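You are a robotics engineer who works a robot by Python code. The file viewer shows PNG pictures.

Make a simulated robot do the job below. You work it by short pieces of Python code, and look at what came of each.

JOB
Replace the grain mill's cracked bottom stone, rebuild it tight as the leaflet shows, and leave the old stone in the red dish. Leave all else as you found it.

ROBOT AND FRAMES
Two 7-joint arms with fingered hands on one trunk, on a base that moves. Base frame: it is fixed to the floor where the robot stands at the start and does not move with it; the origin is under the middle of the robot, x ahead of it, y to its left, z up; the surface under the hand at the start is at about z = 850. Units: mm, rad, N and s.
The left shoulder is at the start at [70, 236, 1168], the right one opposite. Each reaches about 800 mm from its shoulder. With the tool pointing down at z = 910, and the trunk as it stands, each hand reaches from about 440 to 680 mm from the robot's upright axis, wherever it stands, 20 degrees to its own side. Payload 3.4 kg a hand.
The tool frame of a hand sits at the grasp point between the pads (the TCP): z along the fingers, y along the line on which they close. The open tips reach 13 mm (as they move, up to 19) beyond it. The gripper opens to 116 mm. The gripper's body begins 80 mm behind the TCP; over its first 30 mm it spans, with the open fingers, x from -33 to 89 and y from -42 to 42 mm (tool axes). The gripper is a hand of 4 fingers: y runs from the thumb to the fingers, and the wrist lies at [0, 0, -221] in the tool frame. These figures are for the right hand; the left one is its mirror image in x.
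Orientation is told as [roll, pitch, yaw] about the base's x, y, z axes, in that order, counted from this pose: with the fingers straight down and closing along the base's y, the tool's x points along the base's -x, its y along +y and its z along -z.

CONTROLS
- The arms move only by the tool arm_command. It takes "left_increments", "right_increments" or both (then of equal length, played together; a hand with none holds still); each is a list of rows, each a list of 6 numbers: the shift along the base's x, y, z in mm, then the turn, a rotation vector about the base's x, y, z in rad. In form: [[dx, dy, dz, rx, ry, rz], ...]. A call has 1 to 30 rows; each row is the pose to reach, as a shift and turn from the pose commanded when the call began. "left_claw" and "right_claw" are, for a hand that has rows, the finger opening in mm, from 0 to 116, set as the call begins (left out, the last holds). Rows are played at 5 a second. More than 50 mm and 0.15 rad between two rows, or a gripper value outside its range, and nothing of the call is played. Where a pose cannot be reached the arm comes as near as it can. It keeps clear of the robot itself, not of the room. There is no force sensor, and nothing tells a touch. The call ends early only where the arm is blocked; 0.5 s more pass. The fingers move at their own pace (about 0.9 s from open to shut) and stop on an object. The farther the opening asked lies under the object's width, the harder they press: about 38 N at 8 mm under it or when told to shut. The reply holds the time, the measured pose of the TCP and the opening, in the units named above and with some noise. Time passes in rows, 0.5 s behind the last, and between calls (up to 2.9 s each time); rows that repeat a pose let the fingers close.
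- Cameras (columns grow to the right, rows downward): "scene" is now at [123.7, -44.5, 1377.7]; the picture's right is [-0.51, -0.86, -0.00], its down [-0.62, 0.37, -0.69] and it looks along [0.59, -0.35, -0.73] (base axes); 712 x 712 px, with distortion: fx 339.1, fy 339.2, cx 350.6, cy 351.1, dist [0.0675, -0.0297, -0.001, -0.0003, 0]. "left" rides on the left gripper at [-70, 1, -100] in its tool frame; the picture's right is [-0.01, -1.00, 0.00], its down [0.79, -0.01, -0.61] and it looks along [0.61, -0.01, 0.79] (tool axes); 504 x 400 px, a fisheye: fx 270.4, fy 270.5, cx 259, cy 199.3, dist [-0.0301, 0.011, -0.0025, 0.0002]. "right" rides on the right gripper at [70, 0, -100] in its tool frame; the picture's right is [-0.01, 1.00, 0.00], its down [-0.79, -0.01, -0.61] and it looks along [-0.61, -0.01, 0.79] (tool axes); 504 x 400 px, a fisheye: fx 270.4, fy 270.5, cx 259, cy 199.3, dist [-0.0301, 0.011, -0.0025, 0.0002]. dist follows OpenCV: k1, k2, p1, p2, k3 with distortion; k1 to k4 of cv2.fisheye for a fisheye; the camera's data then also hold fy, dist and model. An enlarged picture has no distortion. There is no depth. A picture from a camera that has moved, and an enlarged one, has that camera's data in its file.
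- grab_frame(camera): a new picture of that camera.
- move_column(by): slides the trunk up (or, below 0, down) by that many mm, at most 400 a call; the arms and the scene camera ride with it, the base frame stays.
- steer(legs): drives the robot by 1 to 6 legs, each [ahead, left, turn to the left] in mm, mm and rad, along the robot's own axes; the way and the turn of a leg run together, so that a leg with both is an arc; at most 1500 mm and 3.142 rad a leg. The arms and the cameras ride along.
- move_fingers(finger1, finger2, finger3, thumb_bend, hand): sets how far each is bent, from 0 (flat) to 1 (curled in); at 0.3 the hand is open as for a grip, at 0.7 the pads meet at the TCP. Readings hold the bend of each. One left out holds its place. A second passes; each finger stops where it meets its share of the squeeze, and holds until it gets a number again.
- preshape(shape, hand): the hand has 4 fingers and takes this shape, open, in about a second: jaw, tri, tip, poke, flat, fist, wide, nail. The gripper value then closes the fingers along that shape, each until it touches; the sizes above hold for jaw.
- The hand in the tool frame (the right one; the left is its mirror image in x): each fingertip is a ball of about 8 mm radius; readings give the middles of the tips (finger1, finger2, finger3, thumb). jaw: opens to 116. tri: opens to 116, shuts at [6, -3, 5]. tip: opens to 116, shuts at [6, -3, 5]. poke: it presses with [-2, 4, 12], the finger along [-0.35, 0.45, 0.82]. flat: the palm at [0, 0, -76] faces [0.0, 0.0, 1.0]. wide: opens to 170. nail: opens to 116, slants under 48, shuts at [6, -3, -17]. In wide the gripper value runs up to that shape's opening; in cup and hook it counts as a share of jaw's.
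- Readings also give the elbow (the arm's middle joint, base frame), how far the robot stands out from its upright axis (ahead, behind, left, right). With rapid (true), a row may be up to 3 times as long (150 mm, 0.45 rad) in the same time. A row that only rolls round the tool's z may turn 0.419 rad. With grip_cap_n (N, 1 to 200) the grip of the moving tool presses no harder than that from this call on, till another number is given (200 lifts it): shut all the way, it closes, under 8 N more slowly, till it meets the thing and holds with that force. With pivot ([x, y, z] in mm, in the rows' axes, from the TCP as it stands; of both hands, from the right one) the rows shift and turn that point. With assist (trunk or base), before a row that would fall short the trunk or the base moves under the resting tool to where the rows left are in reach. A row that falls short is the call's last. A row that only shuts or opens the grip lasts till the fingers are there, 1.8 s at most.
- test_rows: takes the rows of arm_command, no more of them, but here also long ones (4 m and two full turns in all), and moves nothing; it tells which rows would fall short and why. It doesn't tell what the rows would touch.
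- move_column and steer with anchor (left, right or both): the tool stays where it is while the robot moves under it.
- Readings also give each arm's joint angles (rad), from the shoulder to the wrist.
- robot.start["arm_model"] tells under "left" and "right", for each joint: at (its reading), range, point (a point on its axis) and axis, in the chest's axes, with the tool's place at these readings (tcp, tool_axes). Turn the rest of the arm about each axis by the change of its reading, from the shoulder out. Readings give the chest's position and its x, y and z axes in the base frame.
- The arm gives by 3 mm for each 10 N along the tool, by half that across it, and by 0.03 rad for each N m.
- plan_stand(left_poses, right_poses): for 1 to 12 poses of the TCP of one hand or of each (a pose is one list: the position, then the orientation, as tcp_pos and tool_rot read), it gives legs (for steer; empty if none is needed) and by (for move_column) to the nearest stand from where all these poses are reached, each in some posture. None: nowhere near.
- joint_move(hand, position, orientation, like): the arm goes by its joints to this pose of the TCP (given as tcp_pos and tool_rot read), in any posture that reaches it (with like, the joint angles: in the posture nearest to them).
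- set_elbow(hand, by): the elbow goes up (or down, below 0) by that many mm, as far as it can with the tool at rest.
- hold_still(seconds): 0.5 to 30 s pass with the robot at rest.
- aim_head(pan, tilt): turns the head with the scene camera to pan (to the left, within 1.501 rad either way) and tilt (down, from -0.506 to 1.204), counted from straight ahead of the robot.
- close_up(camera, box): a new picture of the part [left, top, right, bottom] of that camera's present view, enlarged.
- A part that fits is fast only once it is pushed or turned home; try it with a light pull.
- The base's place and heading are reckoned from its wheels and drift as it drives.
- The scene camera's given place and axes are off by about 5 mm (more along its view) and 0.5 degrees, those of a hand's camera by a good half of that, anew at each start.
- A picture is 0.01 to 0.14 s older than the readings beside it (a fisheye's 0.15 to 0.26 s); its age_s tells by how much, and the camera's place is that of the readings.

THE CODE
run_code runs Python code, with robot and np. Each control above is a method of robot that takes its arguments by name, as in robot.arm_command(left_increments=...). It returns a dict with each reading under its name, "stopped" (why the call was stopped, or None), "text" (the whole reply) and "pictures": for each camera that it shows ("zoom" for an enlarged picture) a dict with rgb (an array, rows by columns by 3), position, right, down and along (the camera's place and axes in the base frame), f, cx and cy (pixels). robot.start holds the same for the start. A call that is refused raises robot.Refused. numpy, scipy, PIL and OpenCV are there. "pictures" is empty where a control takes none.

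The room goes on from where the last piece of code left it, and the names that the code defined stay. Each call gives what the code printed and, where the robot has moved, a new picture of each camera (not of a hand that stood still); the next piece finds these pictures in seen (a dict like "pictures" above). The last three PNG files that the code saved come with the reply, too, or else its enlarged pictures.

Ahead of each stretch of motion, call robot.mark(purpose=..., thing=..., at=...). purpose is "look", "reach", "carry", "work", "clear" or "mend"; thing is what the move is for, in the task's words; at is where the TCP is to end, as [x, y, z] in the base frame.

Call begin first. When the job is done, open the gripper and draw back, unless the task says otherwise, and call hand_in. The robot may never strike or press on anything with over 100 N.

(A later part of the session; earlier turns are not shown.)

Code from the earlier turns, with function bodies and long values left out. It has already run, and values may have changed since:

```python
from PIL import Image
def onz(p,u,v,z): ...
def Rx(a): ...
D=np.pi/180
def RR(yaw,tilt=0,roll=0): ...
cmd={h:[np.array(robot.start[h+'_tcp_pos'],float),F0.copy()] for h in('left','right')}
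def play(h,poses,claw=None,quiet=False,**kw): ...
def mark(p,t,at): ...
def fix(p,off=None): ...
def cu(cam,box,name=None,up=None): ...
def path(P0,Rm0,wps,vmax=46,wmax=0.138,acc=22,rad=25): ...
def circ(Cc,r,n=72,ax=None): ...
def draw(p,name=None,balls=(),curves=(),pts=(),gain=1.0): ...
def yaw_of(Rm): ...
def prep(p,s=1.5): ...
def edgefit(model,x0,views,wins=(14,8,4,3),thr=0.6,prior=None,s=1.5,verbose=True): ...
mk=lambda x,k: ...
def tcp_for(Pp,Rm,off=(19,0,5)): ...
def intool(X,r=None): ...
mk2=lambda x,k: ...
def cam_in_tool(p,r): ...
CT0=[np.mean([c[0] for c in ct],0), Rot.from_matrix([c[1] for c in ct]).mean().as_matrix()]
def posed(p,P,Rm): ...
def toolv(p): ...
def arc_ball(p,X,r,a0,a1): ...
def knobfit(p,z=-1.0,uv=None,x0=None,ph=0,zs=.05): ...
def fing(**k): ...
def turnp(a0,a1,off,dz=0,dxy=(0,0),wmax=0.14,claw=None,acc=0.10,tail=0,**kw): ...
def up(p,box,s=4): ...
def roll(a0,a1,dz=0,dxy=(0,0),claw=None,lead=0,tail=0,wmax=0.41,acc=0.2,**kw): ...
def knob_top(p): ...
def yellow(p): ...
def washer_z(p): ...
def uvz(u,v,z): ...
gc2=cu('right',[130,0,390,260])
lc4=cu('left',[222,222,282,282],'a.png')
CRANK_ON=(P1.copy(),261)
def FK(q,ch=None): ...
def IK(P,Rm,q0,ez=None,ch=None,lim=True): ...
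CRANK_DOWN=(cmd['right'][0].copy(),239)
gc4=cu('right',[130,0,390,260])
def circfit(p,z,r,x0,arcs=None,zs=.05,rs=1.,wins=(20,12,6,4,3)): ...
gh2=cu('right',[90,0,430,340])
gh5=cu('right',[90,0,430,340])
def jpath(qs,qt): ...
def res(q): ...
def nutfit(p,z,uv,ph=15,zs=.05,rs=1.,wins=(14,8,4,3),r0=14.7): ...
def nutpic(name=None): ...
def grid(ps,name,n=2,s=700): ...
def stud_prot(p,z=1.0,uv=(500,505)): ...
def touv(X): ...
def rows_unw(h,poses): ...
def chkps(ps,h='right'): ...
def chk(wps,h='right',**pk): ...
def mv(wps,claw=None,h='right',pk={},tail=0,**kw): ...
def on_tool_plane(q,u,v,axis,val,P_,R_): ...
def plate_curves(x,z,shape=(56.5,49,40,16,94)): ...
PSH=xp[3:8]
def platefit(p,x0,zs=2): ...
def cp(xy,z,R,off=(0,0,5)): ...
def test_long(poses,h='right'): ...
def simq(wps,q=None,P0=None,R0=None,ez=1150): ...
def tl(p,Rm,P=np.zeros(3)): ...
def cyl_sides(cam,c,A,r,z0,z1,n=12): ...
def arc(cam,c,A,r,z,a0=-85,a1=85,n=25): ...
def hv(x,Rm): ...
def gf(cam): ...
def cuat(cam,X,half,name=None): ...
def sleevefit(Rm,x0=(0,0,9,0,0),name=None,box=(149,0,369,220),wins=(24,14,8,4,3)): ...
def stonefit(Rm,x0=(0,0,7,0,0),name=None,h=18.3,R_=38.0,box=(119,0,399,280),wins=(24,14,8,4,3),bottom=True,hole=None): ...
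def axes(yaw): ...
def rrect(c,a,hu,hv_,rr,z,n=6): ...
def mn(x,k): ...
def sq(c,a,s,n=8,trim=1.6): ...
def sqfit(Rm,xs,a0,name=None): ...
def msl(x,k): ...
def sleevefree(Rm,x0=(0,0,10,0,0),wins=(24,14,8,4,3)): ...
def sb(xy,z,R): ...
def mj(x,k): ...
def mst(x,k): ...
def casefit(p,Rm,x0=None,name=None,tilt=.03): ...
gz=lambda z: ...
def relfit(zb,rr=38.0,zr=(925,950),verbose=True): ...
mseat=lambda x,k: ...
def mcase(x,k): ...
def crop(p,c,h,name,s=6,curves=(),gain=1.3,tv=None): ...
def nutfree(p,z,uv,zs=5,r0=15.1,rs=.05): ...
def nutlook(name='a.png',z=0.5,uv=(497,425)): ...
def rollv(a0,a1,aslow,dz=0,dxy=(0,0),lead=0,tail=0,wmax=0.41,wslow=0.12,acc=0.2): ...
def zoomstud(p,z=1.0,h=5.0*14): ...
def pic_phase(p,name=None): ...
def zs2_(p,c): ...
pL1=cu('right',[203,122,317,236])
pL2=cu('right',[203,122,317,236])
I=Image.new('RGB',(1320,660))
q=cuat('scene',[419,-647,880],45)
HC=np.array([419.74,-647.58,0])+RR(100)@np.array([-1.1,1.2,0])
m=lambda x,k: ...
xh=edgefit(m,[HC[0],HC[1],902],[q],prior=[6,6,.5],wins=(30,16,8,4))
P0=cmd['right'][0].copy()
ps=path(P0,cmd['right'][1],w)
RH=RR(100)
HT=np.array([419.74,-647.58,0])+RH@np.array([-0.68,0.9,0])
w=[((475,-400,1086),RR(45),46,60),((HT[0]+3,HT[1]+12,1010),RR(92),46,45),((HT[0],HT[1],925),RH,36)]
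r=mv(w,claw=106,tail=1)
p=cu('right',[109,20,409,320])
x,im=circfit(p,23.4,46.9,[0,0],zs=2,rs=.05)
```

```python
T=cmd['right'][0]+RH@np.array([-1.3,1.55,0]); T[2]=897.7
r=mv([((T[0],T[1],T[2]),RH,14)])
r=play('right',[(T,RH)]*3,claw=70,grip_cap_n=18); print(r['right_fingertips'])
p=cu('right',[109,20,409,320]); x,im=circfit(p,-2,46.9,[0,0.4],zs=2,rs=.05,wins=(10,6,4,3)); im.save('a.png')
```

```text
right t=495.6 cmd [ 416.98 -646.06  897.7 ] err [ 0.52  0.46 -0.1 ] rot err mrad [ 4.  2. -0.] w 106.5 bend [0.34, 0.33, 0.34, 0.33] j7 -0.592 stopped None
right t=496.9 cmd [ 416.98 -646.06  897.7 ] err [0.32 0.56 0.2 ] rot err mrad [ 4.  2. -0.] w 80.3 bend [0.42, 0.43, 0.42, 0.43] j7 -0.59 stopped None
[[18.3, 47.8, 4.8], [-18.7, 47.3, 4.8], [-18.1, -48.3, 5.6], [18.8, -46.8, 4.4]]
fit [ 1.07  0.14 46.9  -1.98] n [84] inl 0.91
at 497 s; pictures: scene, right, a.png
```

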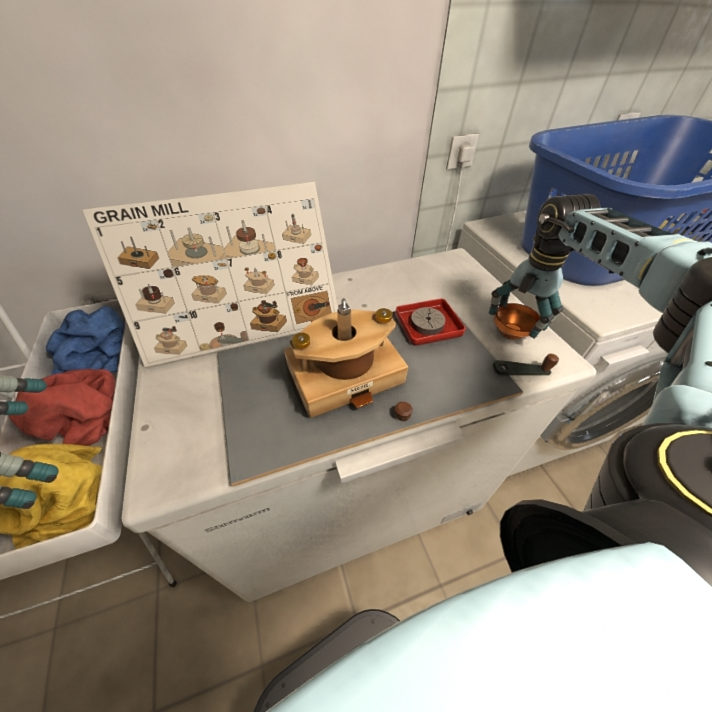

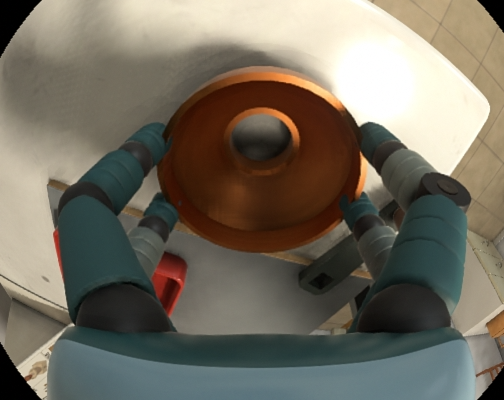

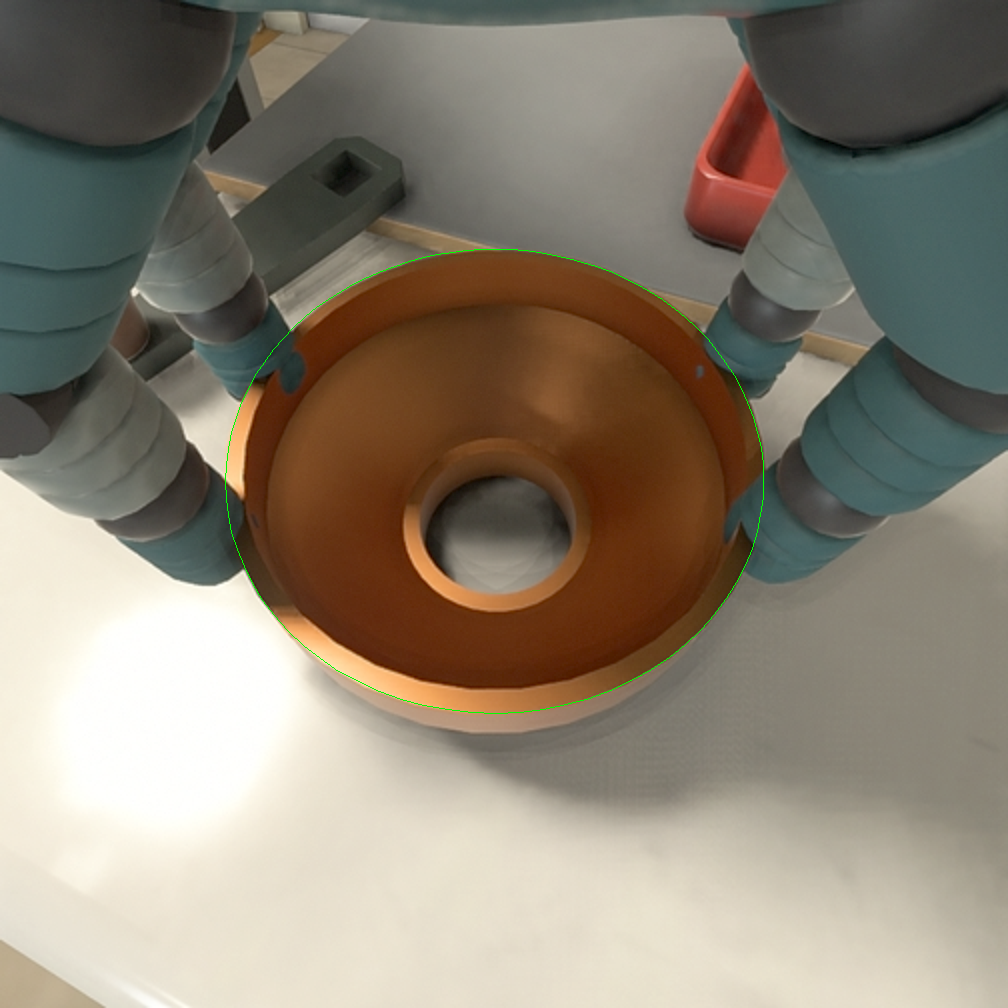

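```python
holeS=cuat('scene',[496,-257,985],24); holeL=cuat('left',[496,-257,990],17)
RH2=RR(165); C=np.array([496.3,-256.4,0])-RH2@np.array([0.6,0.2,0])
mark('carry','hopper',[C[0],C[1],1019])
P0=cmd['right'][0].copy()
w=[((P0[0],P0[1],925),RH,18,10),((432,-590,1060),RR(112),46,60),((478,-370,1122),RR(148),46,50),((C[0],C[1],1120),RH2,36,6)]
r=mv(w,tail=1); print(r['right_fingertips'])
p=cu('right',[109,20,409,320]); x,im=circfit(p,-2,46.9,[0.6,0.2],zs=2,rs=.05,wins=(10,6,4,3)); im.save('a.png')
cuat('left',[496,-257,1075],45,'b.png'); cuat('scene',[496,-257,1075],45,'c.png')
```

```text
right t=500.9 cmd [ 495.77 -256.05 1120.  ] err [-0.97  0.85  0.1 ] rot err mrad [6. 2. 0.] w 79.9 bend [0.42, 0.43, 0.43, 0.44] j7 -0.586 stopped None
[[18.3, 47.8, 4.8], [-18.7, 47.3, 4.8], [-18.1, -48.3, 5.6], [18.5, -45.3, 5.3]]
fit [ 1.06 -0.05 46.9  -1.88] n [86] inl 0.82
at 501 s; pictures: scene, right, a.png, b.png, c.png
```

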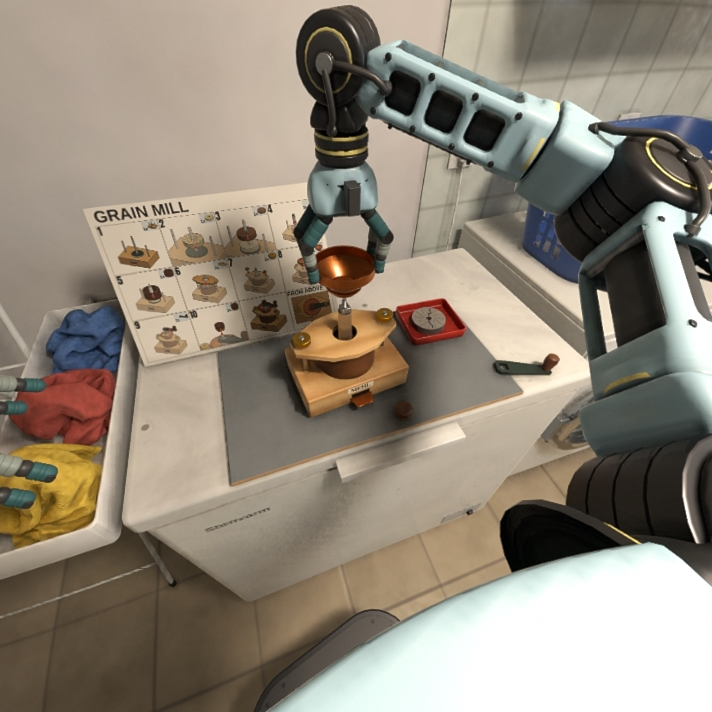

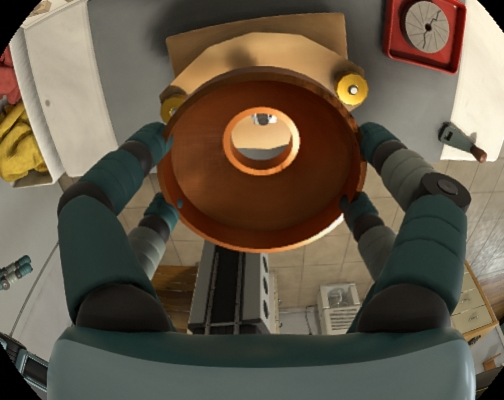

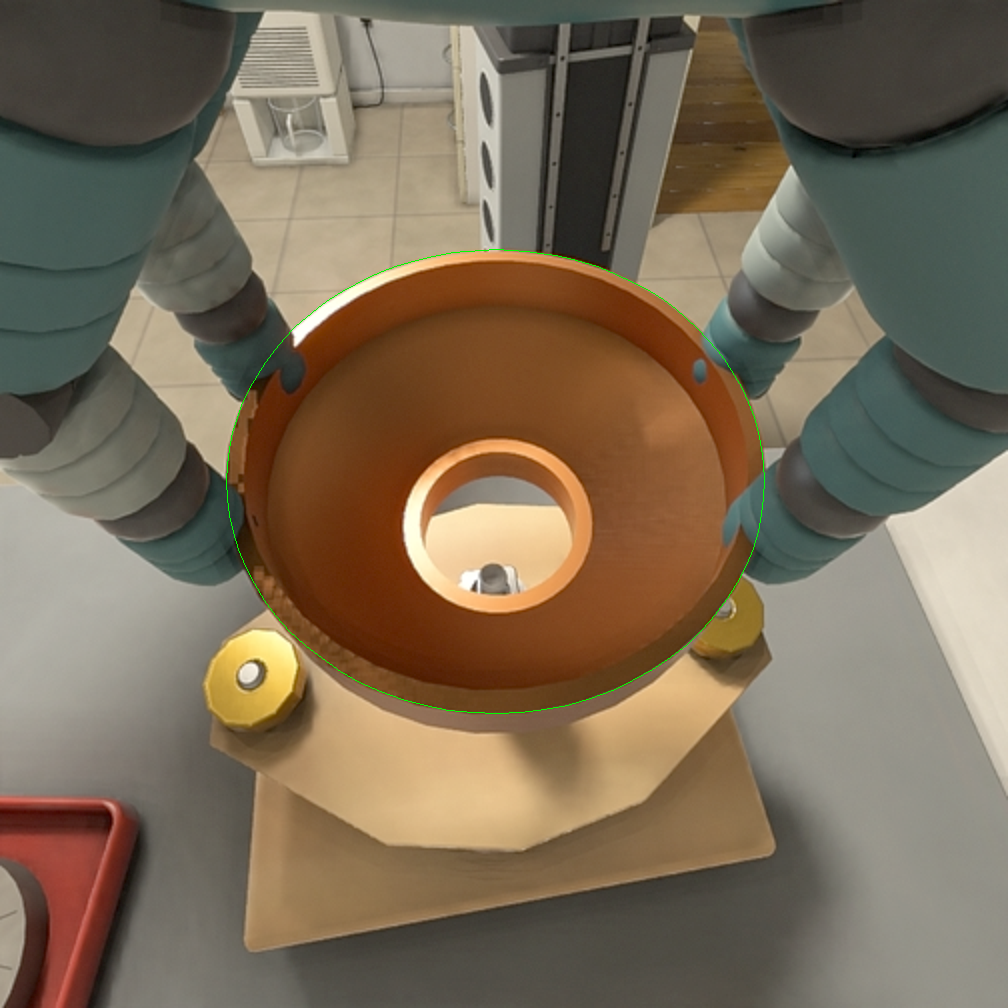

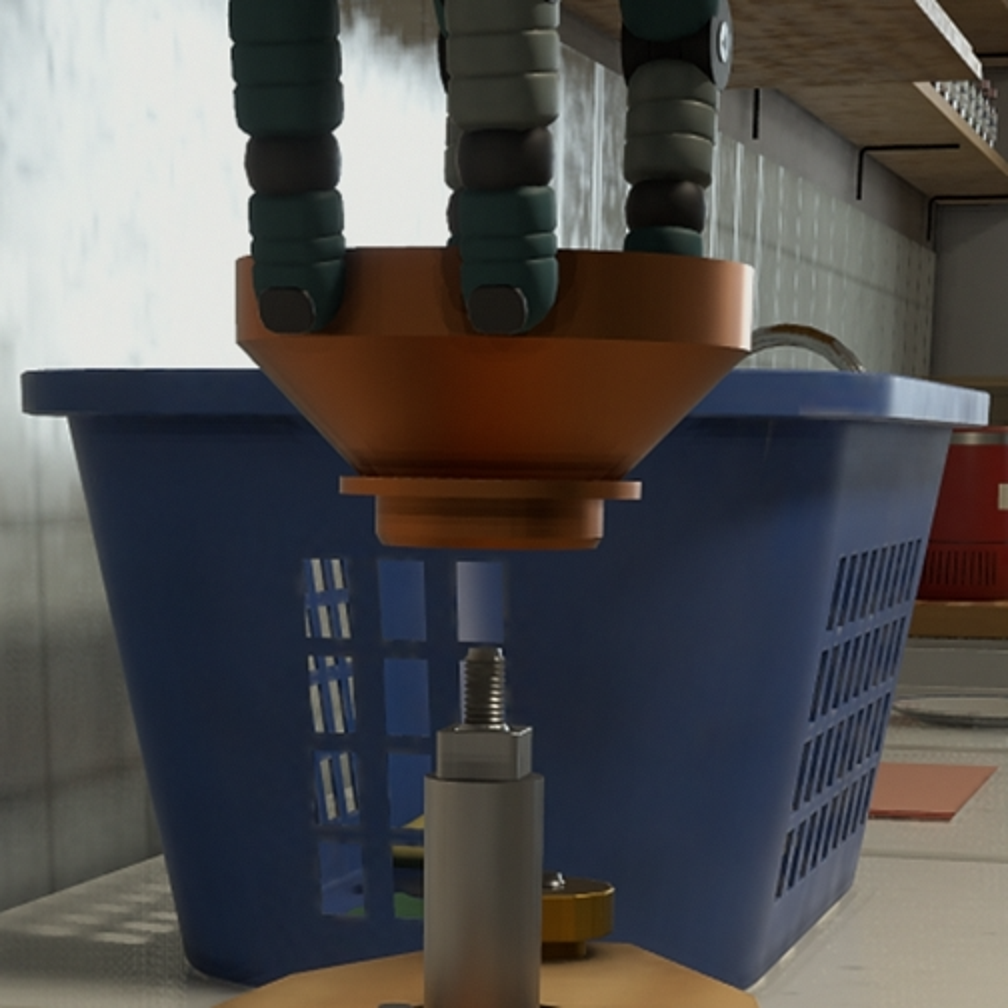

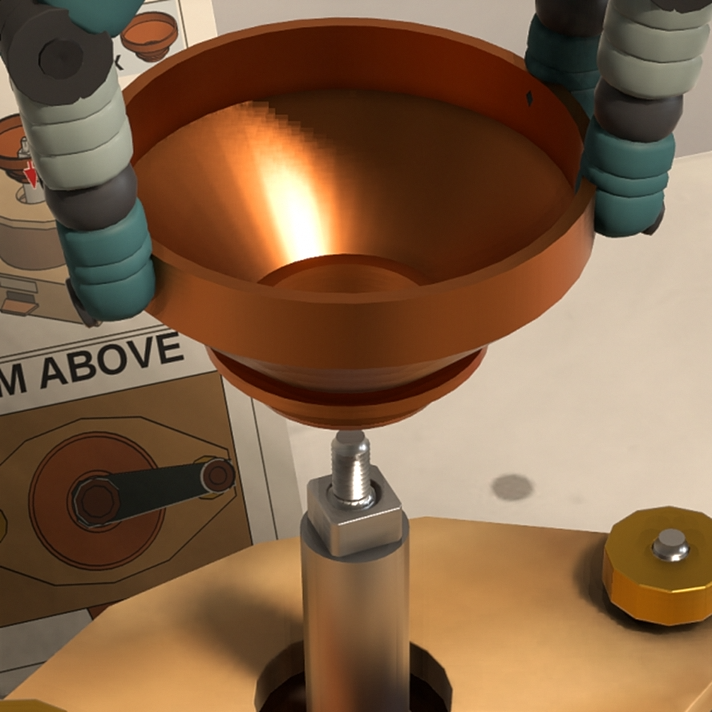

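```python
XY=cmd['right'][0][:2]+[0.6,0]
r=mv([((XY[0],XY[1],1034),RH2,26)],tail=1)
pl_=cuat('left',[496,-257,990],17,'b.png'); ps_=cuat('scene',[496,-257,1000],40,'c.png')
p=cu('right',[109,20,409,320]); x,im=circfit(p,-2,46.9,[1,0],zs=2,rs=.05,wins=(10,6,4,3))
tv=toolv(p)
yawp=RH2.T@np.array([np.cos(82.9*D),np.sin(82.9*D),0]); a0=np.degrees(np.arctan2(yawp[1],yawp[0]))
m=lambda x,k:plate_curves(x,x[3],PSH)
xp=edgefit(m,[1,0,a0,52.5],[tv],prior=[3,3,2,1],wins=(10,6,4,3)); draw(tv,'a.png',curves=m(xp,0)+[circ([x[0],x[1],x[3]],46.9,72)])
```

```text
right t=502.7 cmd [ 496.37 -256.05 1034.  ] err [ 0.33  1.05 -0.5 ] rot err mrad [4. 3. 0.] w 80.5 bend [0.42, 0.43, 0.43, 0.43] j7 -0.564 stopped None
fit [ 1.11 -0.   46.9  -1.96] n [86] inl 0.92
fit [  2.69  -0.34 -97.94  52.13] n [76] inl 0.71
at 503 s; pictures: scene, right, b.png, c.png, a.png
```

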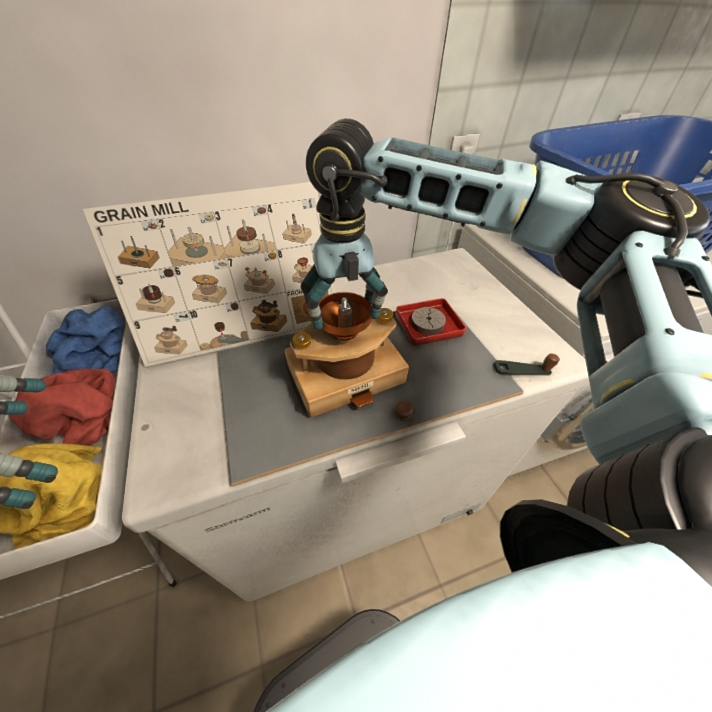

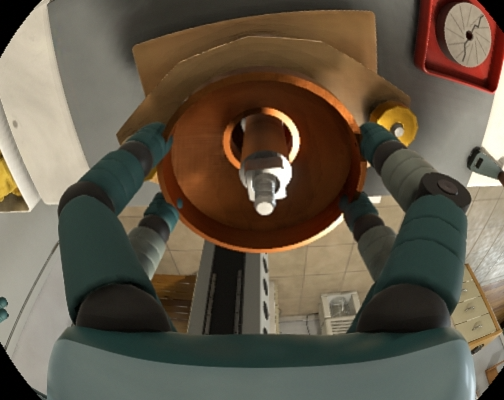

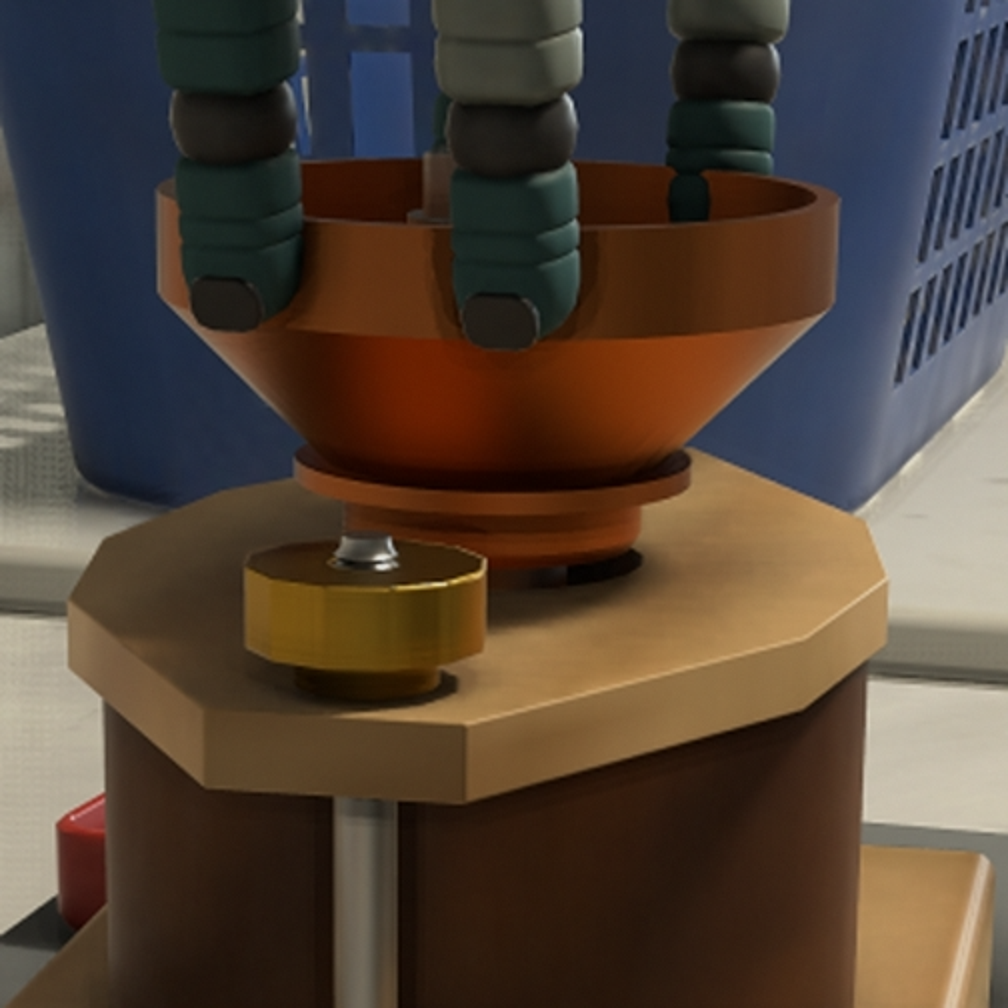

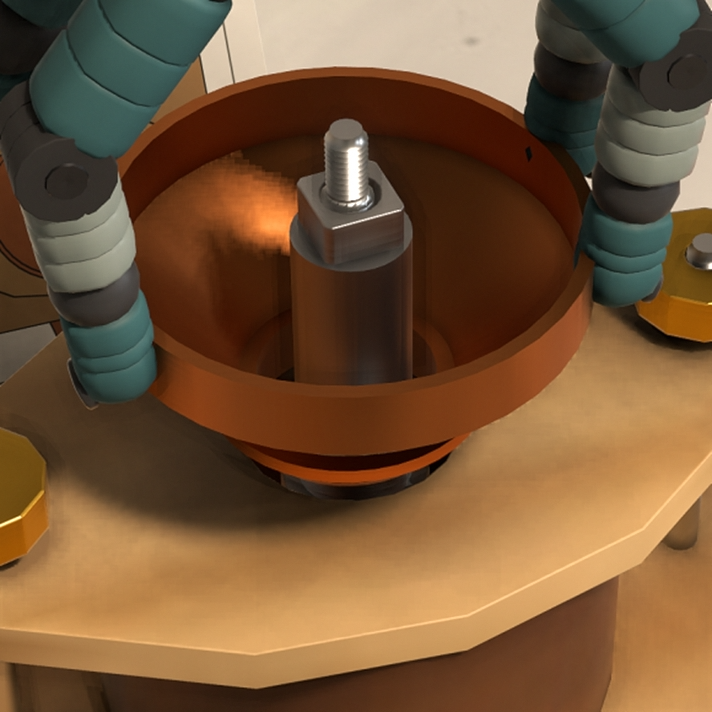

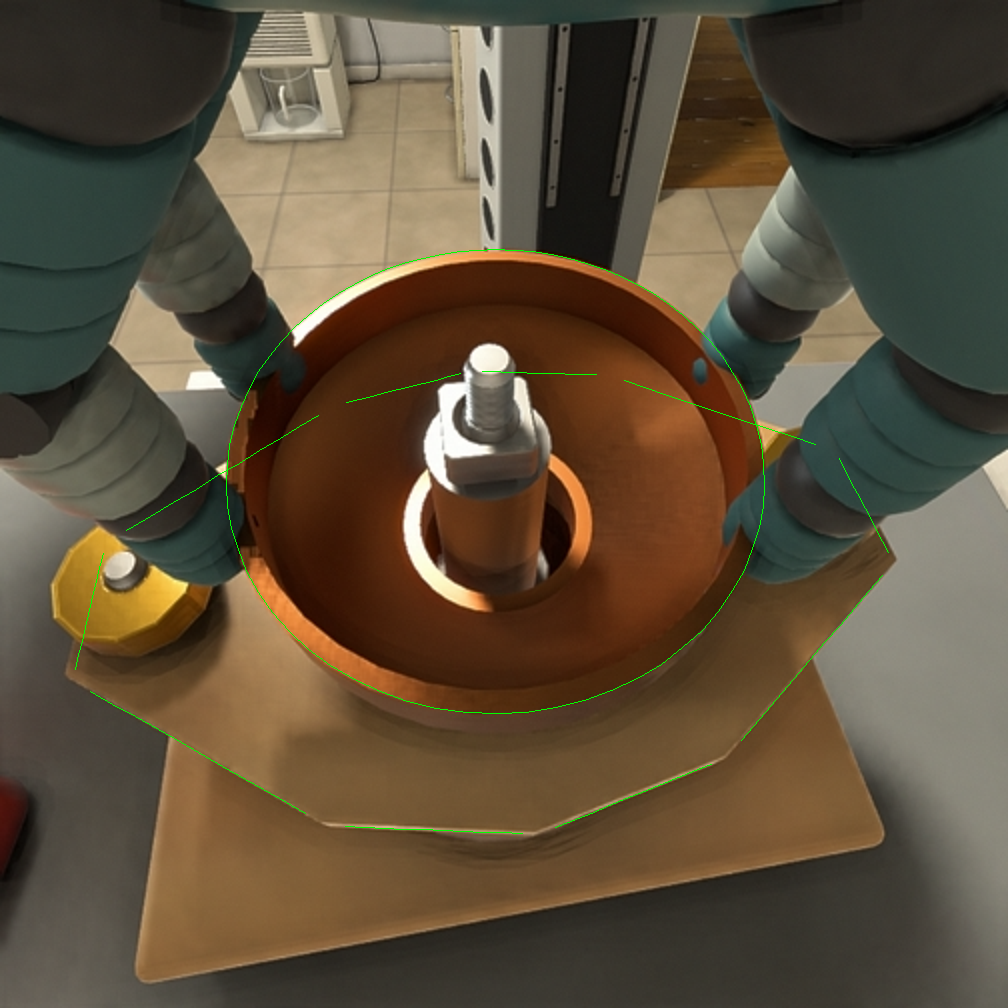

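```python
q=cuat('scene',[496,-257,990],26); S=fix(q)
az=np.degrees(np.arctan2(S['position'][1]+257,S['position'][0]-496))
def arcp(c,r,a0,a1,n=30):
    t=np.radians(np.linspace(a0,a1,n)); return np.array(c)+r*np.stack([np.cos(t),np.sin(t),0*t],1)
mh=lambda x,k:[arcp([x[0],x[1],981.5],21.8,az-58,az+58)]
xh=edgefit(mh,[496.5,-256.5],[q],prior=[3,3],wins=(14,8,5,3))
mf=lambda x,k:[arcp([x[0],x[1],x[2]],27.8,az-50,az+50)]
xf=edgefit(mf,[496.5,-256.5,994.5],[q],prior=[.3,3,2],wins=(14,8,5,3))
draw(q,'a.png',curves=mh(xh,0)+mf(xf,0),gain=1.5)
m0=lambda x,k:[circ([x[0],x[1],981.5],21.8,48)]
x0=edgefit(m0,[496.5,-256.5],[holeS],prior=[3,3],wins=(14,8,5,3))
draw(holeS,'b.png',curves=m0(x0,0)+[circ([x0[0],x0[1],z],11.5,48) for z in (985,1010)],gain=1.5)
pz=cu('right',[200,80,320,230],'c.png')
```

```text
fit [ 497.45 -256.04] n [30] inl 0.88
fit [ 496.52 -255.16  996.6 ] n [27] inl 1.0
fit [ 497.49 -256.18] n [42] inl 0.89
at 503 s; pictures: a.png, b.png, c.png
```

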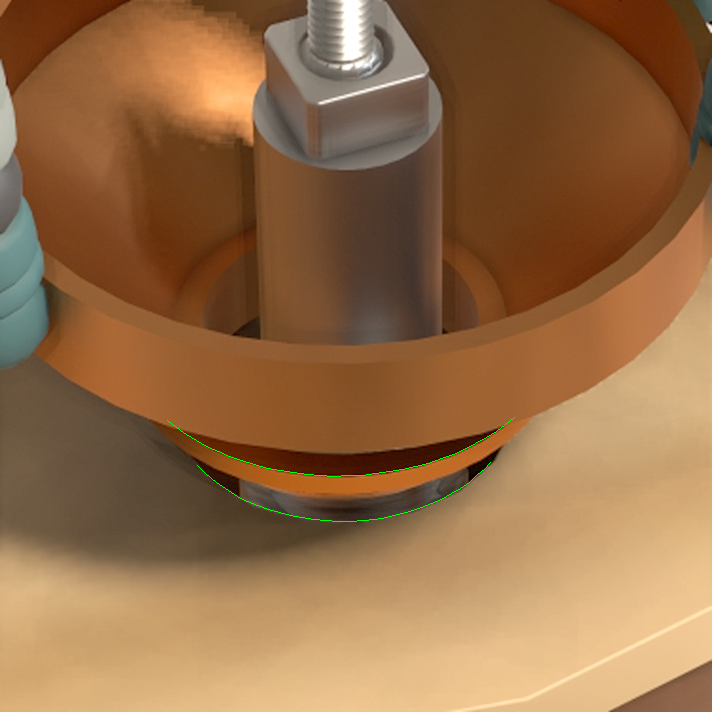

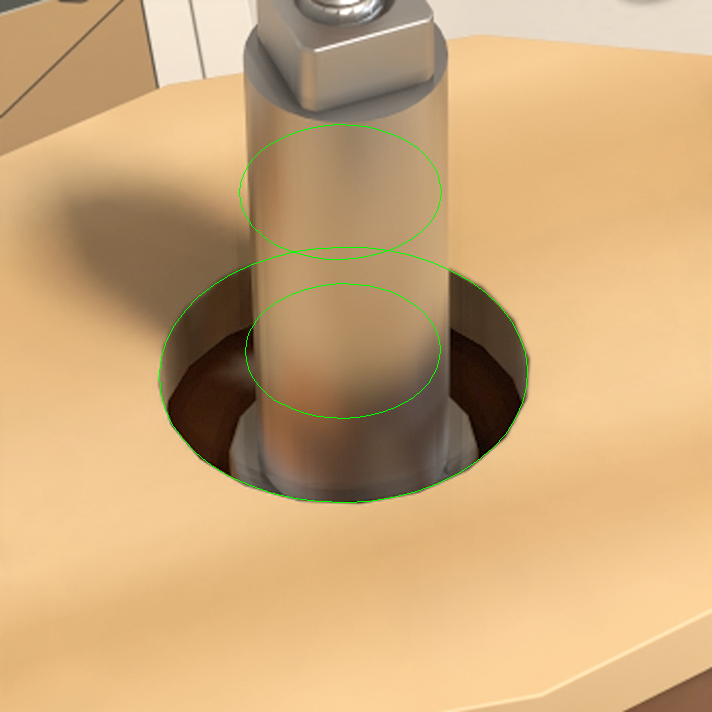

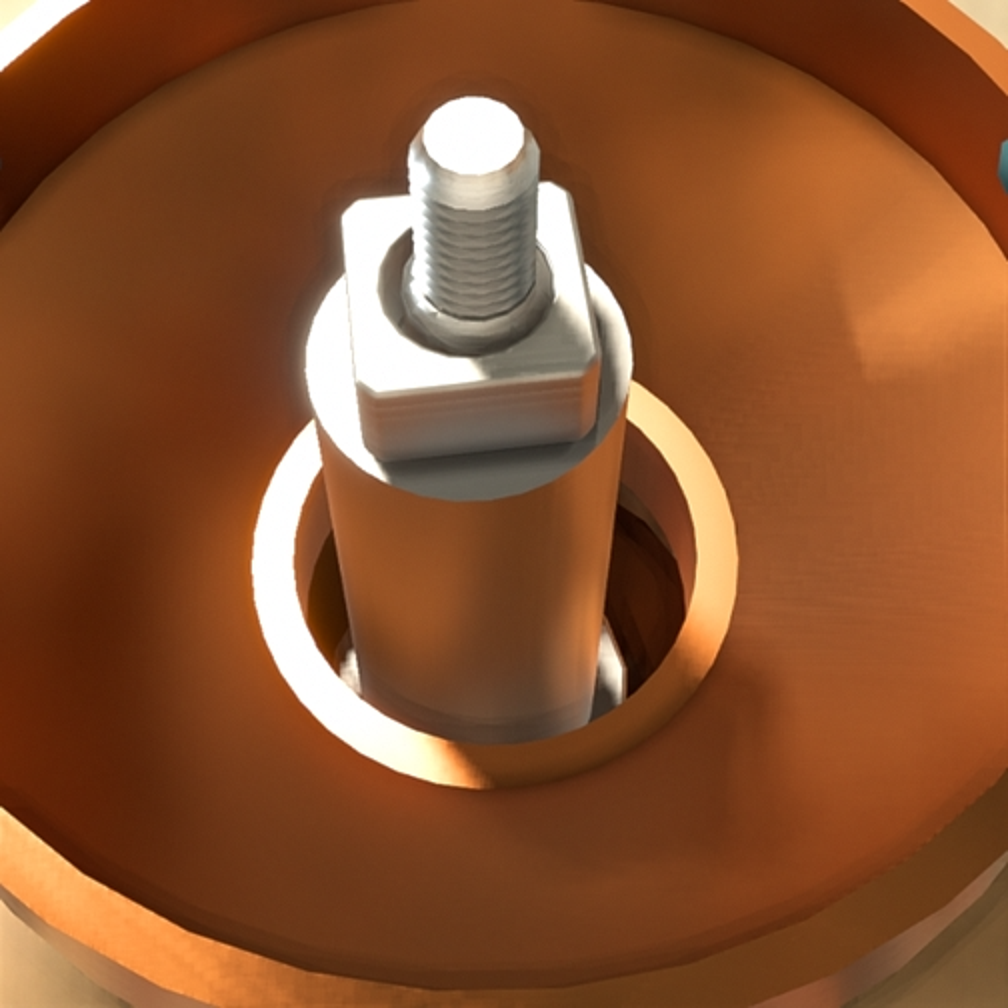

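```python
XY=cmd['right'][0][:2]+[0.5,-0.55]
r=mv([((XY[0],XY[1],1033),RH2,3,0.3),((XY[0],XY[1],1022.3),RH2,4)],tail=1)
pl_=cuat('left',[496,-257,990],17,'b.png')
p=cu('right',[109,20,409,320]); x,im=circfit(p,-2,46.9,[1,0],zs=2,rs=.05,wins=(10,6,4,3))
```

```text
right t=504.3 cmd [ 496.87 -256.6  1022.3 ] err [-0.37 -0.1   0.2 ] rot err mrad [6. 2. 0.] w 80.5 bend [0.42, 0.43, 0.43, 0.43] j7 -0.567 stopped None
fit [ 1.07 -0.04 46.9  -1.91] n [84] inl 0.88
at 504 s; pictures: scene, right, b.png
```

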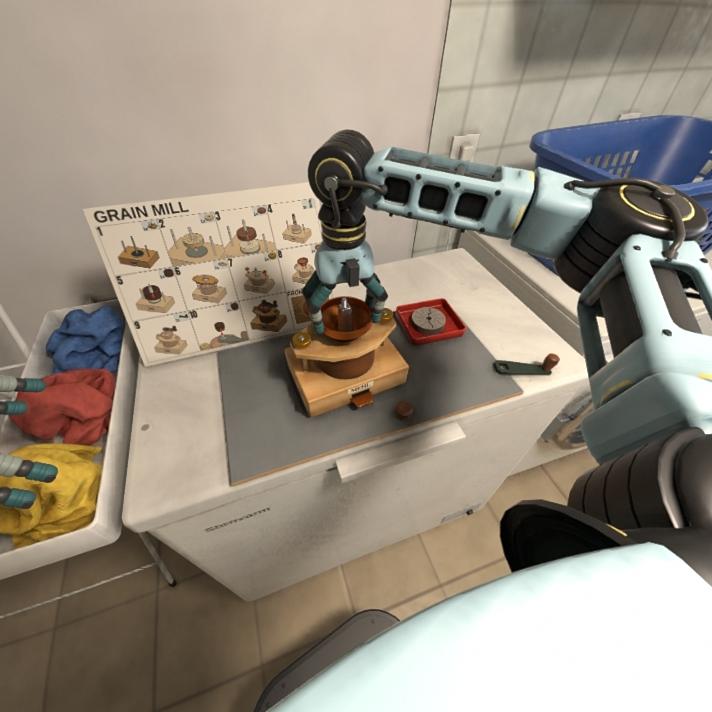

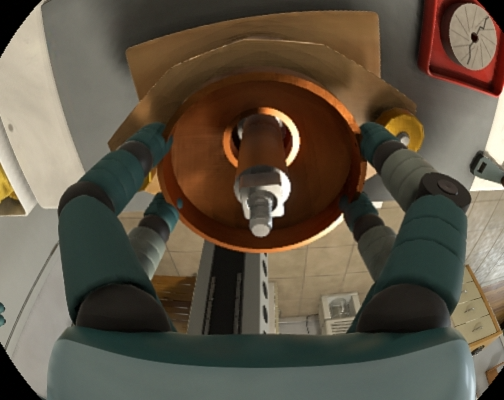

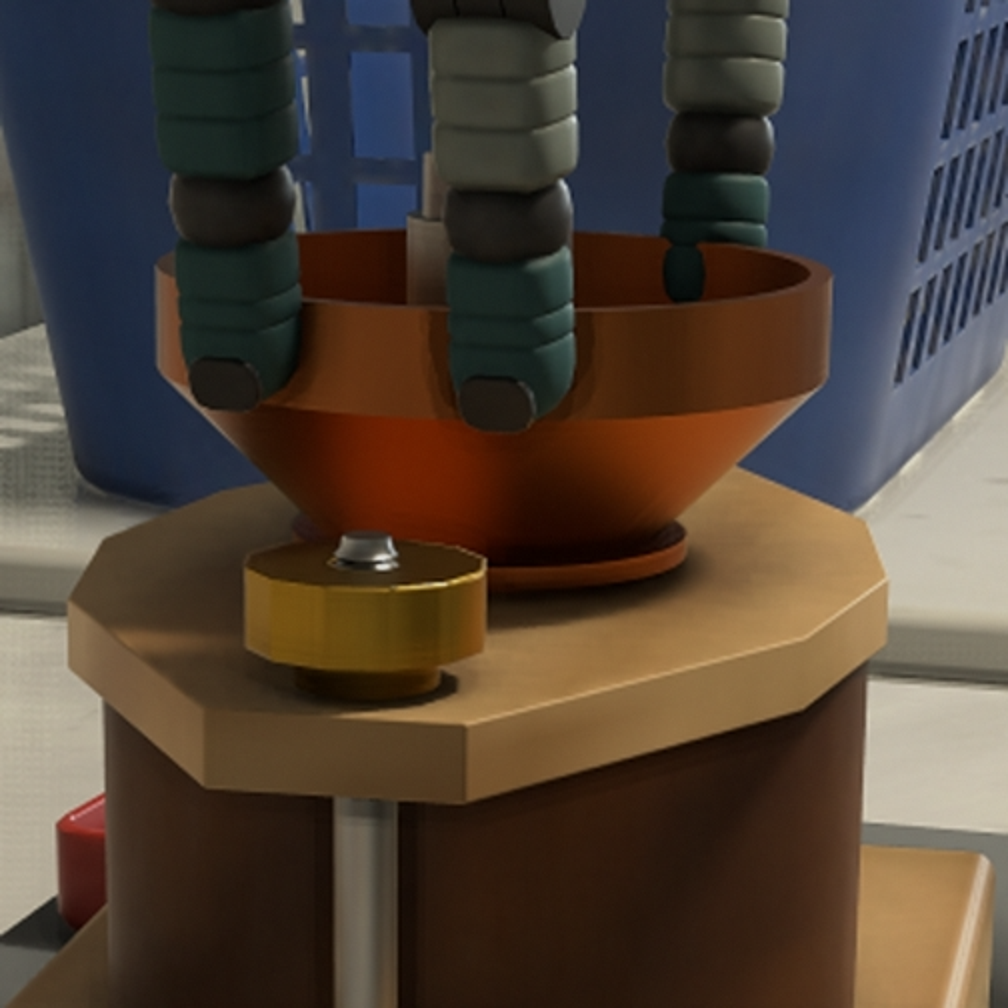

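```python
P0=cmd['right'][0].copy()
r=mv([((P0[0],P0[1],1020.2),RH2,2)],tail=1)
pl_=cuat('left',[496,-257,990],17,'b.png')
cs=cuat('scene',[325,-575,865],45,'a.png')
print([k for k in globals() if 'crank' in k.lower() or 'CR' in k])
Image.fromarray(gc4['rgb']).save('c.png')
```

```text
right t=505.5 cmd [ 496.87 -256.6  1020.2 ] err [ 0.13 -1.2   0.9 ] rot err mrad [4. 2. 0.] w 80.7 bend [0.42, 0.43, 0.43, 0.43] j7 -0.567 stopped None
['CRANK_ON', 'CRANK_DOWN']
at 505 s; pictures: scene, b.png, a.png, c.png
```

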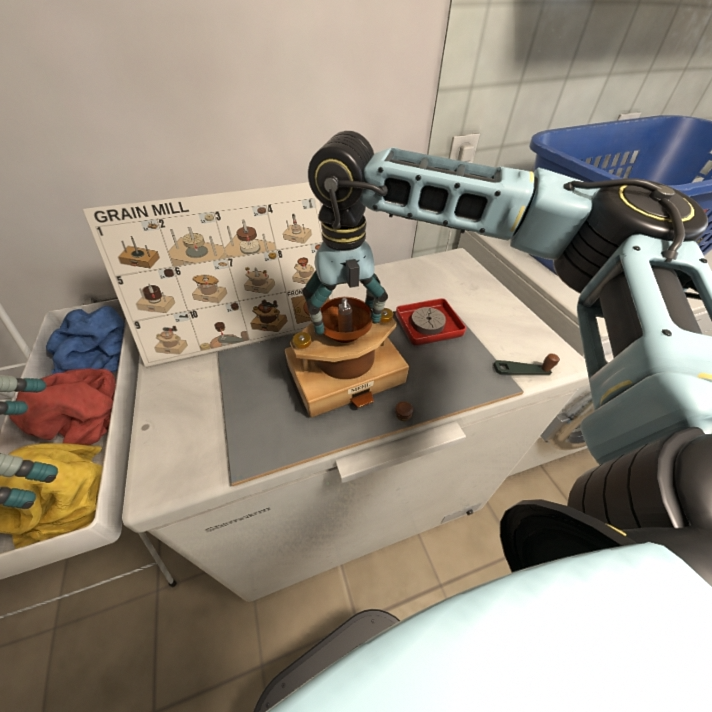

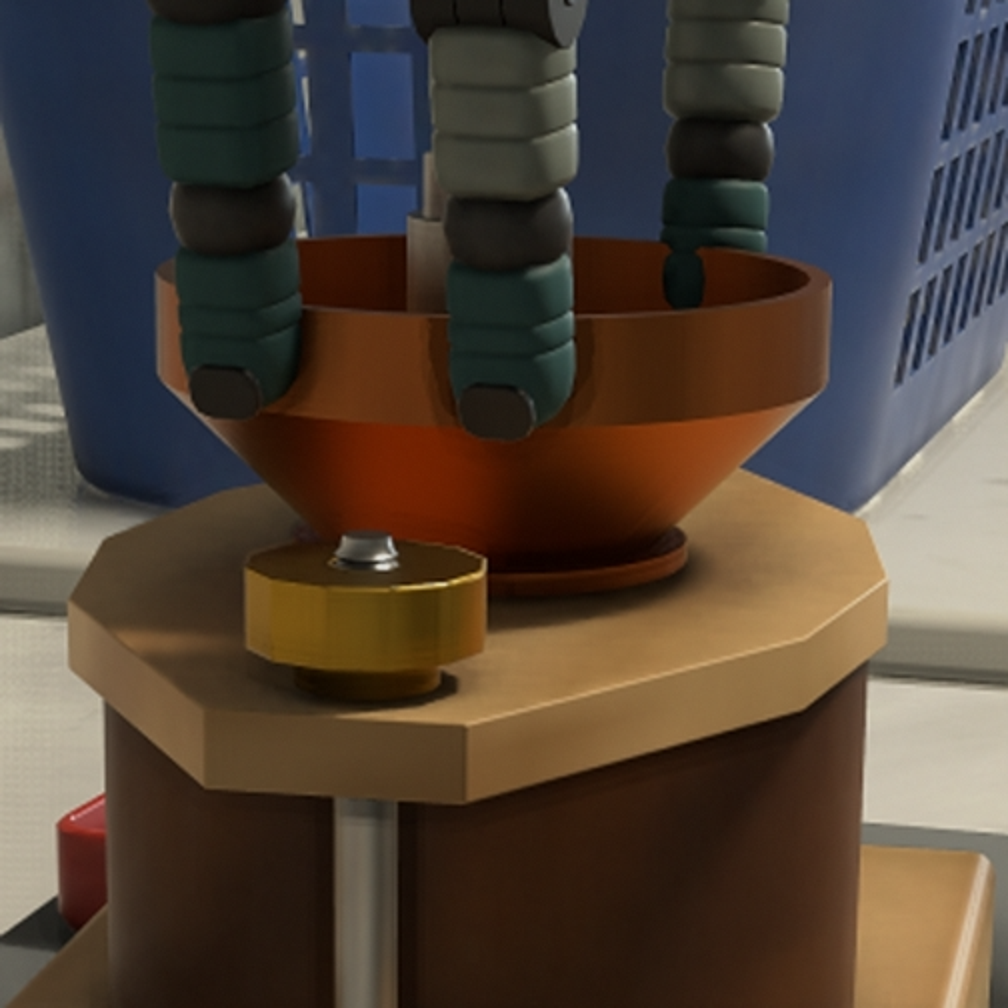

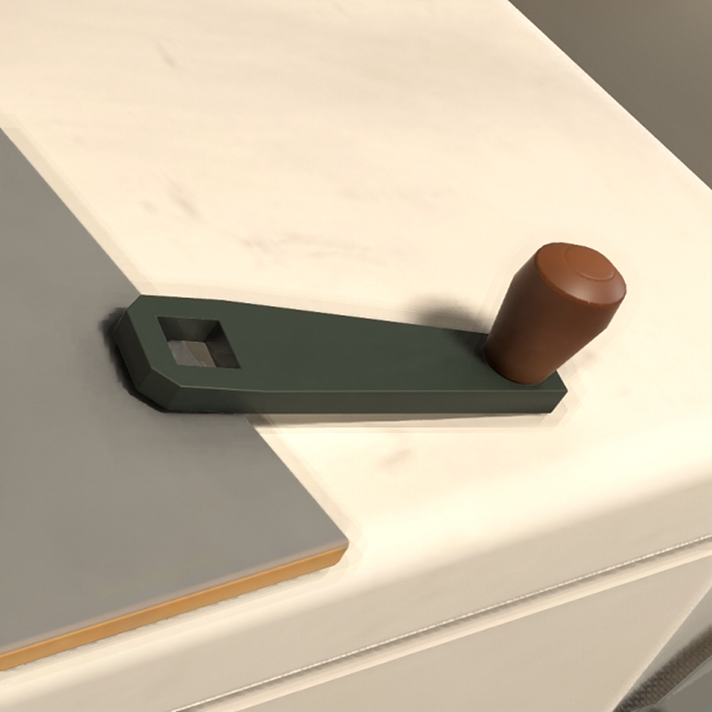

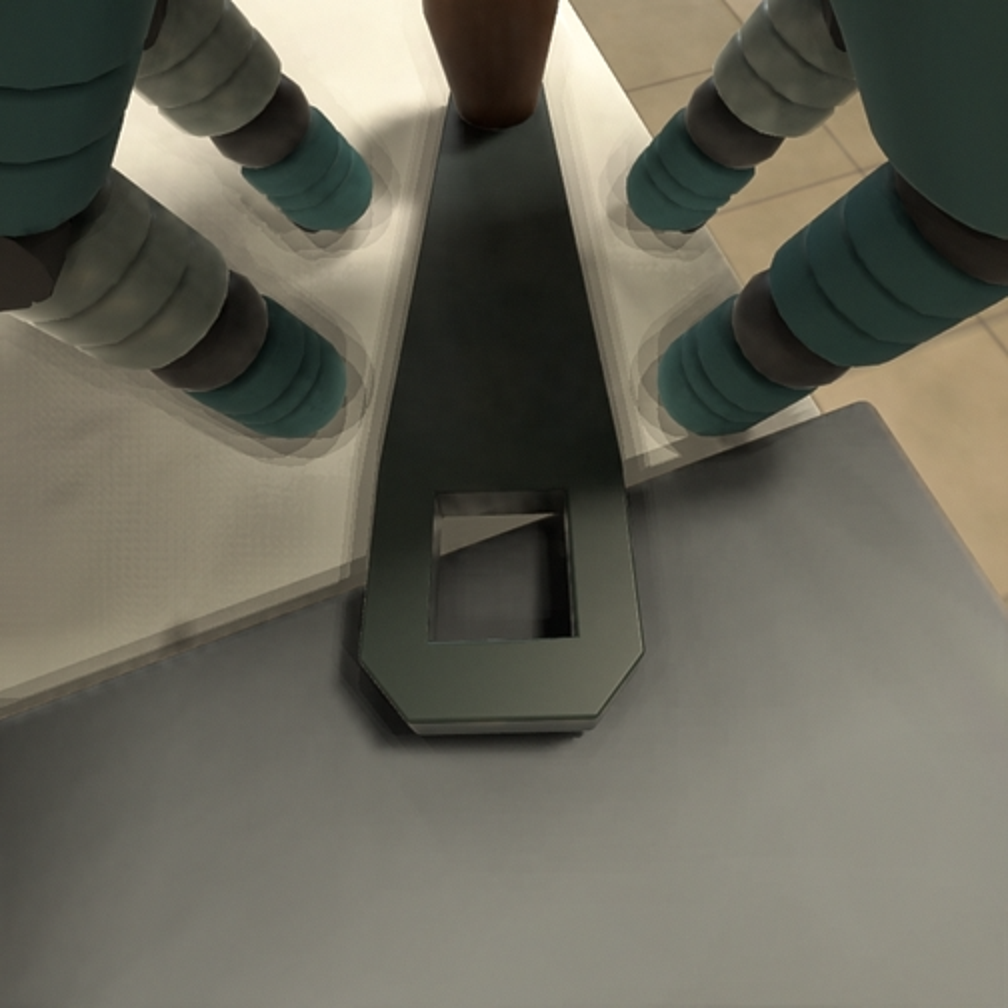

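```python
print(CRANK_DOWN,CRANK_ON)
Pd,Rd=np.array([325.89,-574.47,866.8]),RR(239,-1.5)
prep(gc4); tvc=posed(gc4,Pd,Rd); Q=fix(tvc); S=fix(cs)
# corners: hand picture <-> scene picture
pairs={'endL':((408,720),(143,295)),'endR':((595,716),(152,367)),'chL':((358,653),(225,300)),'chR':((645,649),(182,387)),
 'hole_nl':((428,641),(157,317)),'hole_nr':((580,637),(176,365)),'hole_fl':((435,492),(219,320)),'hole_fr':((568,489),(242,369)),'tipR':((543,83),(568,390))}
for k,(a,b) in pairs.items():
    print(k,onz(Q,*a,868).round(1),onz(S,*b,868).round(1))
```

```text
(array([ 325.89, -574.47,  866.8 ]), 239) (array([ 489.43, -297.03, 1040.84]), 261)
endL [ 366.1 -527.5  868. ] [ 366.7 -540.4  868. ]
endR [ 348. -517.  868.] [ 348.4 -523.7  868. ]
chL [ 368.1 -536.3  868. ] [ 354.5 -557.3  868. ]
chR [ 339.3 -519.3  868. ] [ 339.8 -525.1  868. ]
hole_nl [ 360.6 -533.2  868. ] [ 359.5 -537.7  868. ]
hole_nr [ 345.1 -524.2  868. ] [ 345.7 -529.4  868. ]
hole_fl [ 352.  -547.7  868. ] [ 350.6 -550.6  868. ]
hole_fr [ 336.8 -539.   868. ] [ 336.1 -542.8  868. ]
tipR [ 298.9 -603.7  868. ] [ 289.1 -607.8  868. ]
at 505 s; pictures: none, as the robot has not moved
```

```python
print(CT0[0], Q['position'], Q['f'], Q['cx'], Q['cy'], Q['along'], gc4['position'])
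draw(cs,None,gain=1.8).resize((1424,1424),Image.BICUBIC).crop((150,420,1350,900)).save('a.png')
Image.fromarray(np.clip(255*(gc2['rgb']/255.)**(1/1.5),0,255).astype(np.uint8)).save('b.png')
Image.fromarray(np.clip(255*(lc4['rgb']/255.)**(1/1.3),0,255).astype(np.uint8)).save('c.png')
```

```text
[  70.08   -0.37 -100.03] [ 358.27 -520.46  968.03] 737.6 507.7 208.70000000000005 [-0.31 -0.5  -0.81] [ 357.7 -517.1  967.4]
at 505 s; pictures: a.png, b.png, c.png
```

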